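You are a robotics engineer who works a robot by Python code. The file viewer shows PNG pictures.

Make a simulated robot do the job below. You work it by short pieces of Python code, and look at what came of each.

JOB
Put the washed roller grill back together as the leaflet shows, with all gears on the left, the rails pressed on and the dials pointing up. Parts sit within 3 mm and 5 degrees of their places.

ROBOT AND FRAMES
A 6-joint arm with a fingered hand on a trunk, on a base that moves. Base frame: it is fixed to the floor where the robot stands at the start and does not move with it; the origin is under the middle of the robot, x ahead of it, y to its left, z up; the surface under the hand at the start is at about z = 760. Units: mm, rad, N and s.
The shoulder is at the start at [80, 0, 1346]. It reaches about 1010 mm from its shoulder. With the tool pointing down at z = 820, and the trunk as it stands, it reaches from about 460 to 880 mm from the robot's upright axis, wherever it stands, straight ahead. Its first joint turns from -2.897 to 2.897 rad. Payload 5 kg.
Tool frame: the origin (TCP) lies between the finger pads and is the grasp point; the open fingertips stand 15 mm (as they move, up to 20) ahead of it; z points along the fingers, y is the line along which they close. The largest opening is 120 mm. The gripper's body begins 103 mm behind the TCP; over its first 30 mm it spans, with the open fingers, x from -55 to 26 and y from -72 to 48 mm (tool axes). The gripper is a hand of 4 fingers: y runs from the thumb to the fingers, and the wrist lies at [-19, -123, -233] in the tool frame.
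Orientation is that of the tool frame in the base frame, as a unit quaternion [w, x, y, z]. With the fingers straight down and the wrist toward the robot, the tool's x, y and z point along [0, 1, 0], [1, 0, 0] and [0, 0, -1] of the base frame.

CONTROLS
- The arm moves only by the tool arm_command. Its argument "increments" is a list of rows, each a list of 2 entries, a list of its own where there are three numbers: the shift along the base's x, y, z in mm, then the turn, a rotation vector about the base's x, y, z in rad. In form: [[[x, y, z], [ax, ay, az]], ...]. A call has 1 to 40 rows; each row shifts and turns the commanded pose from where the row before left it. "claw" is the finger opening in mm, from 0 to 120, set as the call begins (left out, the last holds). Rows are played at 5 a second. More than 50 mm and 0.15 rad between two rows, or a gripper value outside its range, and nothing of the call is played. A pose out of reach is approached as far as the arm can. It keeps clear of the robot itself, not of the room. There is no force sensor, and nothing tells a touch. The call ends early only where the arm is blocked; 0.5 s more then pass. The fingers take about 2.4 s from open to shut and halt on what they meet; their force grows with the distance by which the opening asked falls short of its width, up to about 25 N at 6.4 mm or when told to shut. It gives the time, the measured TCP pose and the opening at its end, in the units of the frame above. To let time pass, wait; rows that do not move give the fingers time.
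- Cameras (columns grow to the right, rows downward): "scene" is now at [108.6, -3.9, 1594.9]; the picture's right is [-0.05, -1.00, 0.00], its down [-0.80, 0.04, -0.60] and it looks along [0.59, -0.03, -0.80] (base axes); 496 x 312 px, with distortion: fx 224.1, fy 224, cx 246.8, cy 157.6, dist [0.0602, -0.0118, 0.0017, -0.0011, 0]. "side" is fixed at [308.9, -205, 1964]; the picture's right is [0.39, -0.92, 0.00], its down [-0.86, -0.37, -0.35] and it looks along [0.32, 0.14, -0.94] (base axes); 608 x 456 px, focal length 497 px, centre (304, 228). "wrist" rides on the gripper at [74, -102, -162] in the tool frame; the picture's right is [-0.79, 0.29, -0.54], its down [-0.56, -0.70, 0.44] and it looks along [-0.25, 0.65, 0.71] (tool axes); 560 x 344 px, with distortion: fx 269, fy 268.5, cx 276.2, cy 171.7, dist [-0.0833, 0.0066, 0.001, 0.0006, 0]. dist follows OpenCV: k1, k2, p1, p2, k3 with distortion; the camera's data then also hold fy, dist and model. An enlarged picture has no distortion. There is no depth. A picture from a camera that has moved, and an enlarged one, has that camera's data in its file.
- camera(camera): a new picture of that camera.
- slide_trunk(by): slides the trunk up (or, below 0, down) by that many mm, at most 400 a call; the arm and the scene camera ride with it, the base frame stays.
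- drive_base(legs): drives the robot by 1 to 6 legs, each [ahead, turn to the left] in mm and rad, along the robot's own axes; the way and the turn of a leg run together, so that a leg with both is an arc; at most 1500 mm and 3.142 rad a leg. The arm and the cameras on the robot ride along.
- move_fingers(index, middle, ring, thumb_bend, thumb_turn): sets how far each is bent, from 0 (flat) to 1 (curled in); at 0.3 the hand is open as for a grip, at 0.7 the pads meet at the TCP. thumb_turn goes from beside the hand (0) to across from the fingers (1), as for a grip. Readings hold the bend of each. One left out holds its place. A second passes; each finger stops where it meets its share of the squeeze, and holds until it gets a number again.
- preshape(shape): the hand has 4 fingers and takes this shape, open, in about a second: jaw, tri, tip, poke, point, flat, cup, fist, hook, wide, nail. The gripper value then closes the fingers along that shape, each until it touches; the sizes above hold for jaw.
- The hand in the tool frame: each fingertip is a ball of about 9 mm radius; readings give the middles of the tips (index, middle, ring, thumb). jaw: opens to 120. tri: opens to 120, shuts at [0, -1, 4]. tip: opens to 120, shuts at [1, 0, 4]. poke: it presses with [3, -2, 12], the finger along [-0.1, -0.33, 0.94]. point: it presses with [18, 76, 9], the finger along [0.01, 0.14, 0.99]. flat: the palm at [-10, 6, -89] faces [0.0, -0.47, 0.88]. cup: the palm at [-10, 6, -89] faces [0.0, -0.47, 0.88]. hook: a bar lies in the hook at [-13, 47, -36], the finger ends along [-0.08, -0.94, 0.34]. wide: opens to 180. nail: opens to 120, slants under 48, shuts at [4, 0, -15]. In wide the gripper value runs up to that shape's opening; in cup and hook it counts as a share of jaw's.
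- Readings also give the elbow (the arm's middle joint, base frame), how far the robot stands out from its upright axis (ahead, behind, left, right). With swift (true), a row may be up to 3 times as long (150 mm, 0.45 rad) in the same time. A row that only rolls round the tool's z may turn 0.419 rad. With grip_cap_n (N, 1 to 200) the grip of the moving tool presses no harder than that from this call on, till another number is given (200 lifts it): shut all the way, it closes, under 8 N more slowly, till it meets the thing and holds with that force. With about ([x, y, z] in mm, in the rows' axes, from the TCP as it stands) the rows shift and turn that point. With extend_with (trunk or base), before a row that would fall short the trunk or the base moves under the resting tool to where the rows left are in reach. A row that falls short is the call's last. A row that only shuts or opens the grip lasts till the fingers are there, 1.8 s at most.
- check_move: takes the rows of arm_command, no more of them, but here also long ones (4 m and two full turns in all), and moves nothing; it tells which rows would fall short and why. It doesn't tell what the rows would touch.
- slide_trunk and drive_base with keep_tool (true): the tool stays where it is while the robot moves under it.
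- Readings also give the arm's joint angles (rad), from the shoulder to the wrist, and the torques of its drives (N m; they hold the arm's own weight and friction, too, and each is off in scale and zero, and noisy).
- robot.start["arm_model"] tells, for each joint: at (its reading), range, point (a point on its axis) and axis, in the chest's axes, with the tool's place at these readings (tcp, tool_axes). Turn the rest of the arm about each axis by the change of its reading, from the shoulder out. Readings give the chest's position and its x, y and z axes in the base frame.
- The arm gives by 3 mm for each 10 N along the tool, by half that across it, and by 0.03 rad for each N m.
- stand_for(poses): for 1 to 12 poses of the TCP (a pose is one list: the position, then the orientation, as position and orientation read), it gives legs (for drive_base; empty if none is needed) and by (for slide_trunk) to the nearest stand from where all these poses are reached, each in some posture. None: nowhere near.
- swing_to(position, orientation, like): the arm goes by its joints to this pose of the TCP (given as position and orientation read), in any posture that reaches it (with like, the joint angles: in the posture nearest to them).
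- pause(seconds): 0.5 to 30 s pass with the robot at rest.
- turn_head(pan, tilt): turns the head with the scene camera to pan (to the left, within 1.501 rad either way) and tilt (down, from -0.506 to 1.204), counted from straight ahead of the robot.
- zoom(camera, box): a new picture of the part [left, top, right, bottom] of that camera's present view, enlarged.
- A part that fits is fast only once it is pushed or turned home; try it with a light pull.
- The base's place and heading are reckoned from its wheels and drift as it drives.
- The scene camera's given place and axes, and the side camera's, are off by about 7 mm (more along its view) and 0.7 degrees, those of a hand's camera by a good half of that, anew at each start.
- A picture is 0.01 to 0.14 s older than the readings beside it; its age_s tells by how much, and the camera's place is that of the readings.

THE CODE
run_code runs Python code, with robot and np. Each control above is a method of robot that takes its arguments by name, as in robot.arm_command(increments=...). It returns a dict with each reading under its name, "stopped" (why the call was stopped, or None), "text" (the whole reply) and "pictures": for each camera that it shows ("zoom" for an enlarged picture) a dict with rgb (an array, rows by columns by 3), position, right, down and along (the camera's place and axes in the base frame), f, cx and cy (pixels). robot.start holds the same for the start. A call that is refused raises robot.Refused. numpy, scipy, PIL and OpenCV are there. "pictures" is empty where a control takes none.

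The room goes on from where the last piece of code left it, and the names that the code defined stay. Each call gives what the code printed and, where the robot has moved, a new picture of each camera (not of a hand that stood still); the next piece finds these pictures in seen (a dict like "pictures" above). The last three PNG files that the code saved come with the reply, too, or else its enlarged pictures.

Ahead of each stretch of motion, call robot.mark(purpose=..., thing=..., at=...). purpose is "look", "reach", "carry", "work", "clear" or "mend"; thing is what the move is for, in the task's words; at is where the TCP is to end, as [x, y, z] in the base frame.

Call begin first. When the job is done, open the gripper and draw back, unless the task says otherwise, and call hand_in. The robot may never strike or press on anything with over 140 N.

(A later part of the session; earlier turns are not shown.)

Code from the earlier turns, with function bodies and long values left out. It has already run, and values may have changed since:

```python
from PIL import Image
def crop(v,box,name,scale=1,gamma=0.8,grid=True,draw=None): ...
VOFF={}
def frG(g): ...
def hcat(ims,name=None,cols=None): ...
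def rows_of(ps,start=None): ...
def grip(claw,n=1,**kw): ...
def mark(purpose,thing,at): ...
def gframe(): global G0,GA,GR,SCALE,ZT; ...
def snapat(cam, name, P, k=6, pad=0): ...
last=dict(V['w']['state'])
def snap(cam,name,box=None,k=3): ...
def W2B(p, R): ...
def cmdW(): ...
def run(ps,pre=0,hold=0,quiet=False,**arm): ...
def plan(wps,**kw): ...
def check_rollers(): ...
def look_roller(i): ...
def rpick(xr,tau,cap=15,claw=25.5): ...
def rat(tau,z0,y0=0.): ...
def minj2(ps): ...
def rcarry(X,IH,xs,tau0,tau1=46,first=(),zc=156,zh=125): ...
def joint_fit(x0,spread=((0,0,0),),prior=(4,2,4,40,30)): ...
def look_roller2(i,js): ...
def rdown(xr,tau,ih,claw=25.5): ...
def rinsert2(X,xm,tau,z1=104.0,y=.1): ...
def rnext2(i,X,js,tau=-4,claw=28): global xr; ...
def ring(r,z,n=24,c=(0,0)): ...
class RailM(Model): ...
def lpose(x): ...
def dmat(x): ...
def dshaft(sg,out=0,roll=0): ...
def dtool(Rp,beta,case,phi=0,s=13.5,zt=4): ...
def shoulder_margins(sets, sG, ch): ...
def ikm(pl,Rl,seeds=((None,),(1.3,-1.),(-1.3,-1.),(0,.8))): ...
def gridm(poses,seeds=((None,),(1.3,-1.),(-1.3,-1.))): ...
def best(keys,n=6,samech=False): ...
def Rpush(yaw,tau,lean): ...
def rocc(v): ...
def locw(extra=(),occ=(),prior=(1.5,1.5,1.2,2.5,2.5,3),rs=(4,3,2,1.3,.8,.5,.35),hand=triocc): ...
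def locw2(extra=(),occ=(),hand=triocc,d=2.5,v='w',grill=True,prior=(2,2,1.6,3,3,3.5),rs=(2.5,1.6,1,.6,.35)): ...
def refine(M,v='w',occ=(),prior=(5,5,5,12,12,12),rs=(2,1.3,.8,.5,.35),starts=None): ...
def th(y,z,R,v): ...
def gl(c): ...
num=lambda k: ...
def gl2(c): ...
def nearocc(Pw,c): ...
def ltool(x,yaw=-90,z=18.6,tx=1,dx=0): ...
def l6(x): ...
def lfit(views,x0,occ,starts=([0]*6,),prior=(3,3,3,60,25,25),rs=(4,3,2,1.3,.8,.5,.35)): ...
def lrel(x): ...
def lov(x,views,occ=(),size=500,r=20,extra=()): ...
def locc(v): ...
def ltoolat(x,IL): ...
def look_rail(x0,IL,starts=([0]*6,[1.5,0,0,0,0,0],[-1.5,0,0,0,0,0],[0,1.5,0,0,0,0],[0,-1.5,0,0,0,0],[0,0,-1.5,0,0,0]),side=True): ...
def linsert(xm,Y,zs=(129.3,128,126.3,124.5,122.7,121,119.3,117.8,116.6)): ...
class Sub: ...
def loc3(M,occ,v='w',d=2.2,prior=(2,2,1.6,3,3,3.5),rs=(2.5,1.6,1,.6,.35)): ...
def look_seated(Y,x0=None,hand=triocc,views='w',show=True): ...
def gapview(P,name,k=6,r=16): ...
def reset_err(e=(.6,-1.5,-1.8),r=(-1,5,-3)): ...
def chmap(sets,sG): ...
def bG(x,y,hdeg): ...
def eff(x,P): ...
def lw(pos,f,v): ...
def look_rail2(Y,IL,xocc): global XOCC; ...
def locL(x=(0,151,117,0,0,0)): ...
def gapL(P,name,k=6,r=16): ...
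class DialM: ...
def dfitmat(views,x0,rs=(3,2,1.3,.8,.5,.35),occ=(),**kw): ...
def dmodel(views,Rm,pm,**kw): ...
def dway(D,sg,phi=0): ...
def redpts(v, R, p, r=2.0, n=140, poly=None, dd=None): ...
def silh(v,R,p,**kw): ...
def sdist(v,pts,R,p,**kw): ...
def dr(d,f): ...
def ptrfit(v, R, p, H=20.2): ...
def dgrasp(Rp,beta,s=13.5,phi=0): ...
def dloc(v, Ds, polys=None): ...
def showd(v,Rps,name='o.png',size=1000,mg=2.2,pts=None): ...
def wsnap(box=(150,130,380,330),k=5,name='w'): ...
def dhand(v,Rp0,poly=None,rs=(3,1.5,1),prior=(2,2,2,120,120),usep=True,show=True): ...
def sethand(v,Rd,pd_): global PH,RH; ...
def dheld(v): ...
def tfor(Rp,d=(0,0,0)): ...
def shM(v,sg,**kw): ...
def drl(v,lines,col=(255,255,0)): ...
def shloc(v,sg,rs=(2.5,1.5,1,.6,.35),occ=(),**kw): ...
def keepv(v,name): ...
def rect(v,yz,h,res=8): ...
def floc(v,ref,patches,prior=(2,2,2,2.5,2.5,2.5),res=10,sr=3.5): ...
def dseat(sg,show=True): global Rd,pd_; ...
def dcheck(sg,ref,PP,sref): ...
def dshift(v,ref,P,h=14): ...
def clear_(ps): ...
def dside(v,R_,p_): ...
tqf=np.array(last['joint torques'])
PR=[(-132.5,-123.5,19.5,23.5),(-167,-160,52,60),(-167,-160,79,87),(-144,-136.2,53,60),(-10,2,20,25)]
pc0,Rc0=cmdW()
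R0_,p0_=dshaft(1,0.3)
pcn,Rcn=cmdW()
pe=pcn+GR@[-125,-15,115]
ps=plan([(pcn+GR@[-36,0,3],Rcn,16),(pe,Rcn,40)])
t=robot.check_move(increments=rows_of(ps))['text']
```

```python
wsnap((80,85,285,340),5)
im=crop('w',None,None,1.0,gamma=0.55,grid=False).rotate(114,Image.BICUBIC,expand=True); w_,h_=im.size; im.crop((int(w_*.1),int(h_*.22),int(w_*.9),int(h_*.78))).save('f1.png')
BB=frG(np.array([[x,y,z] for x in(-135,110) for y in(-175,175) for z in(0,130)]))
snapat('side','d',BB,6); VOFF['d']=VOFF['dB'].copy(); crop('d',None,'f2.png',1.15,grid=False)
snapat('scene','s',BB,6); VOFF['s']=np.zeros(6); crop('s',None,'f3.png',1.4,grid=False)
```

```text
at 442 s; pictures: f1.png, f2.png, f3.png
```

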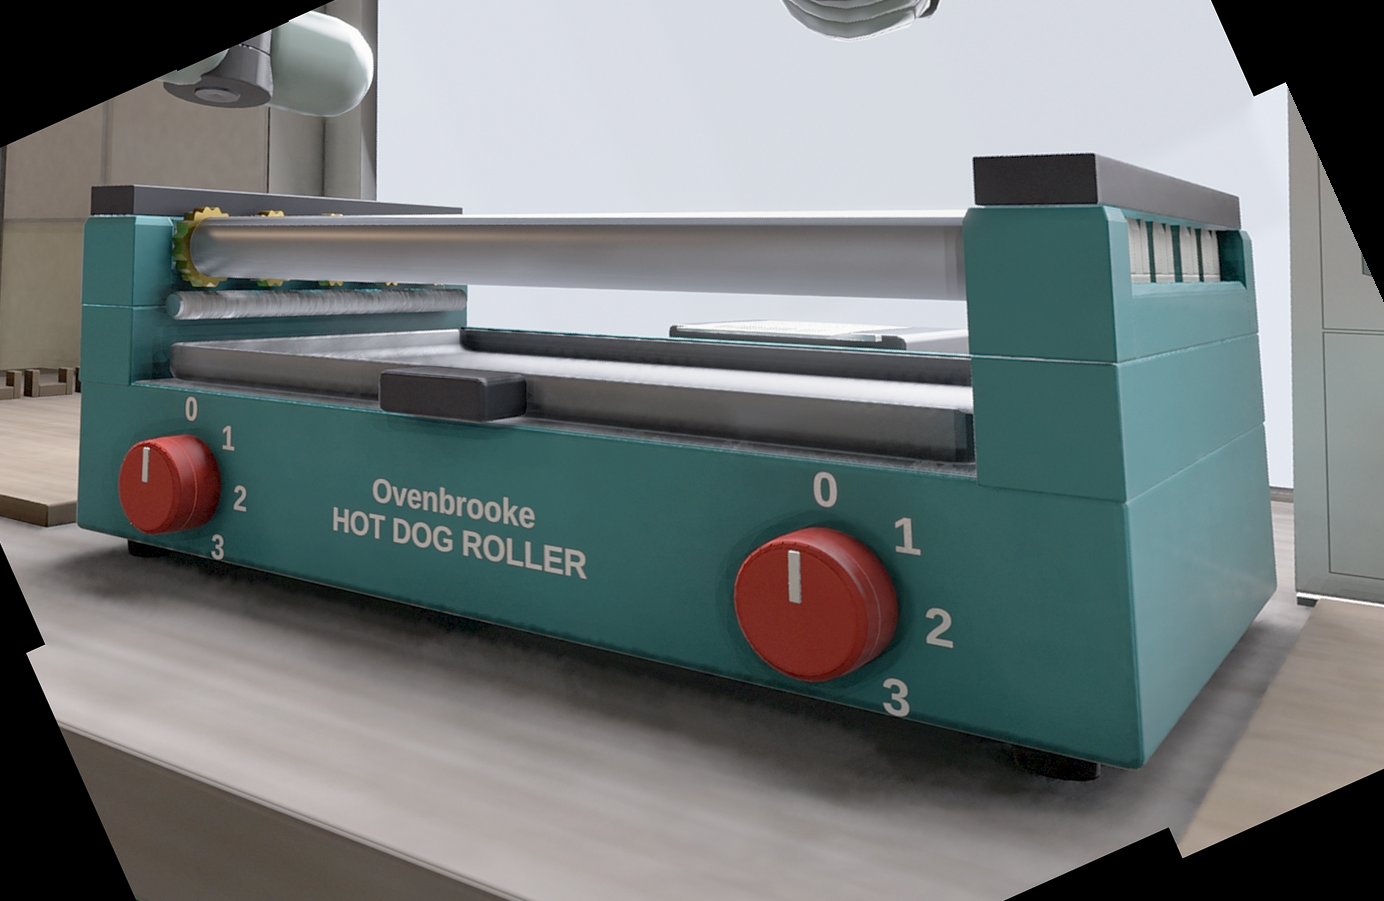

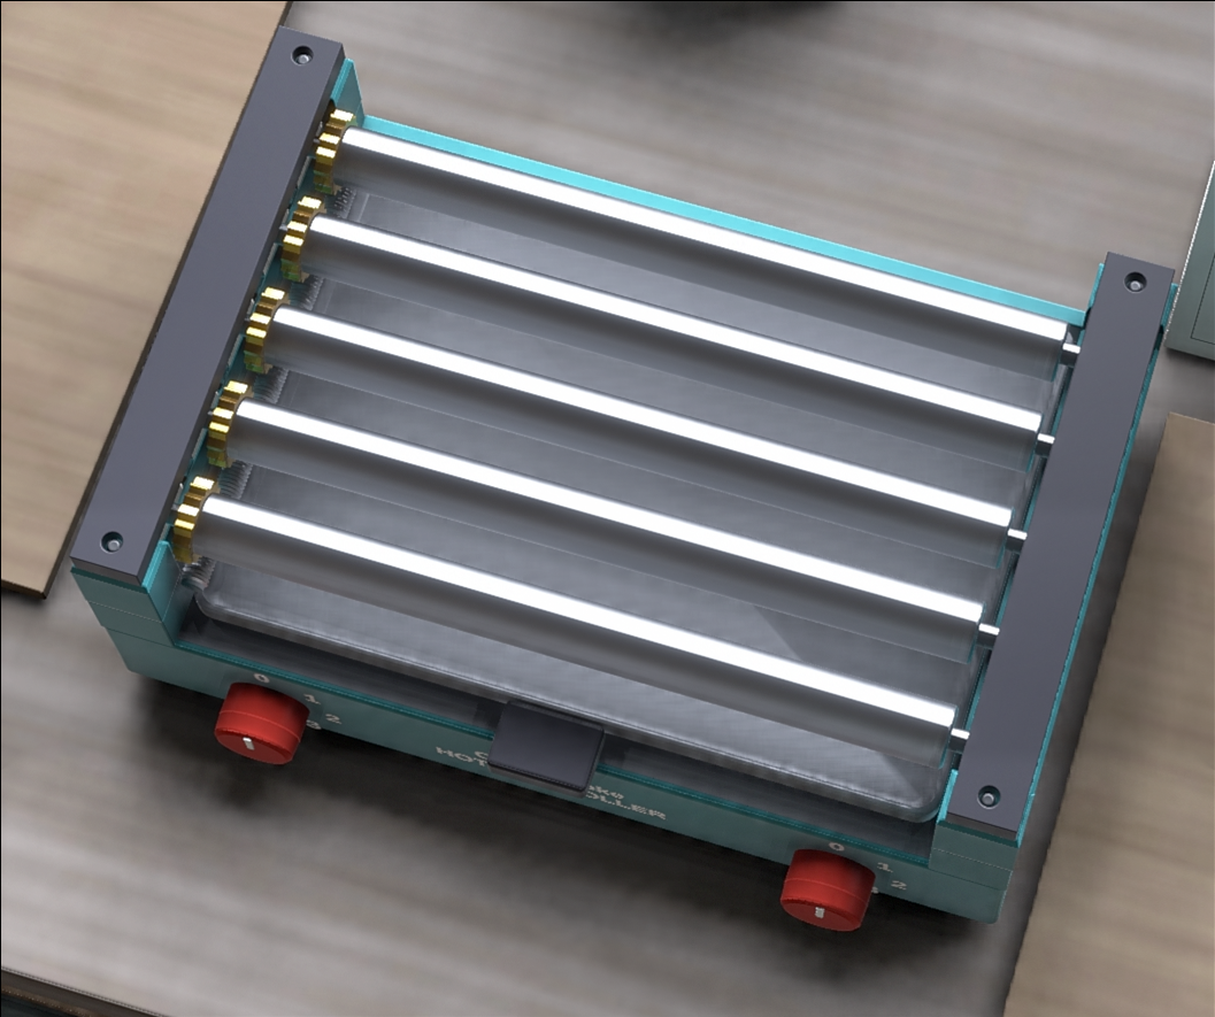

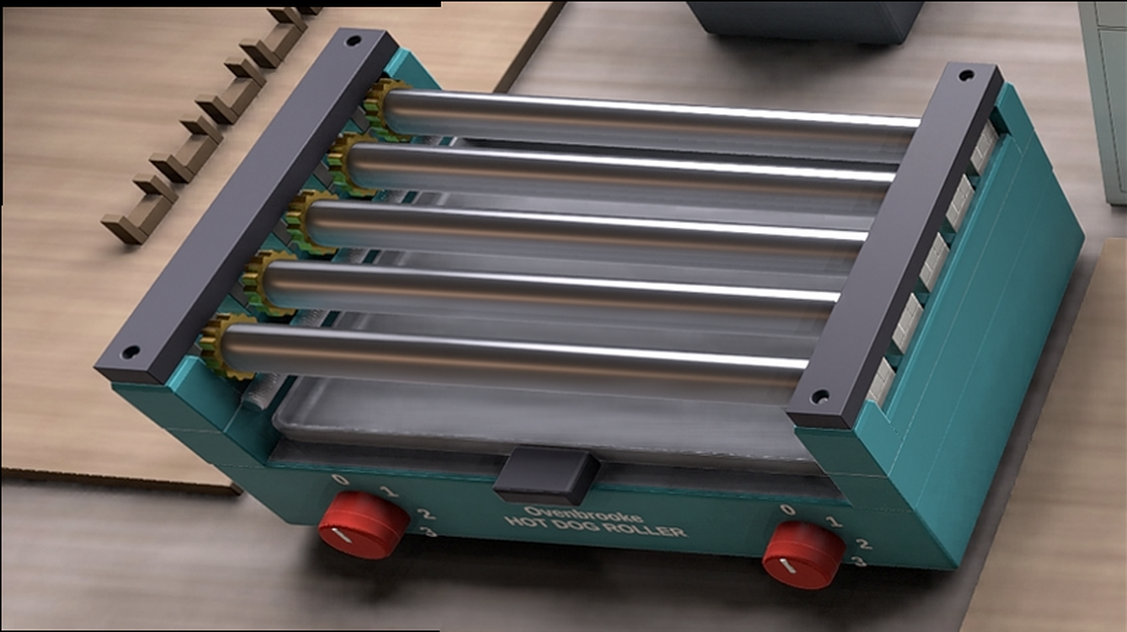

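```python
floc('w','fR',[(-132.5,-123.5,19.5,30),(-122.5,-114.5,6,14),(-45,-30,20,29.5),(-24,-8,20,29.5),(-127,-118,38,48.5)],sr=5)
for sg in(1,-1):
    R0_,p0_=dshaft(sg,0.9); print(sg,{k:round(float(a),2) for k,a in ptrfit('w',R0_,p0_,19.75).items()})
hcat([showd('w',[dshaft(sg,0.9)],None,size=500,mg=1.8) for sg in(1,-1)],'o.png')
```

```text
[(0.99, 0.0, 0.01), (0.99, 0.01, -0.01), (0.99, 0.0, -0.01), (0.99, -0.01, 0.01), (0.99, 0.01, -0.01)] voff G [ 0.14  0.18 -0.24] [-0.86  0.1   0.25]
1 {'ang': -2.12, 'angc': -1.12, 'rc': 7.89, 'off': 0.14, 'L': 11.08, 'w': 2.69}
-1 {'ang': -0.73, 'angc': 0.22, 'rc': 7.64, 'off': 0.13, 'L': 10.89, 'w': 2.54}
at 442 s; pictures: o.png
```

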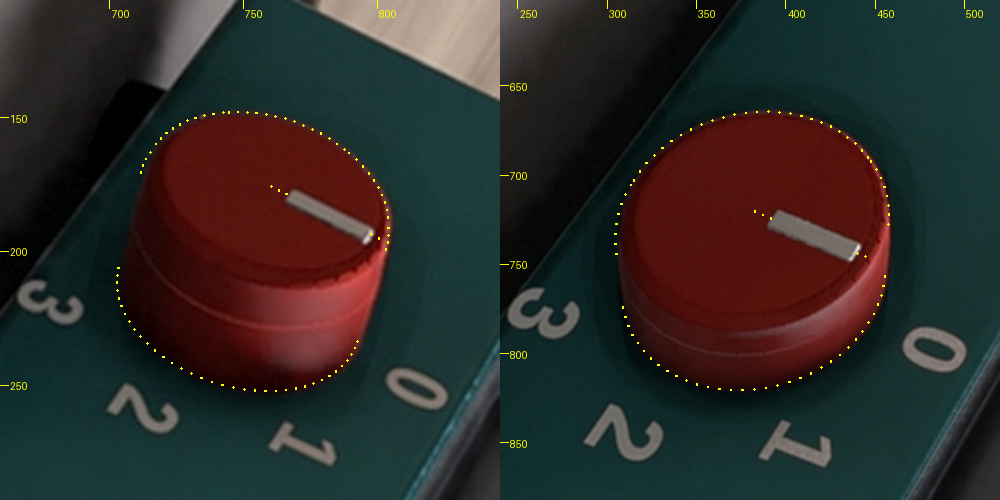

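Request:
hand_in()

```text
Handed in.
```

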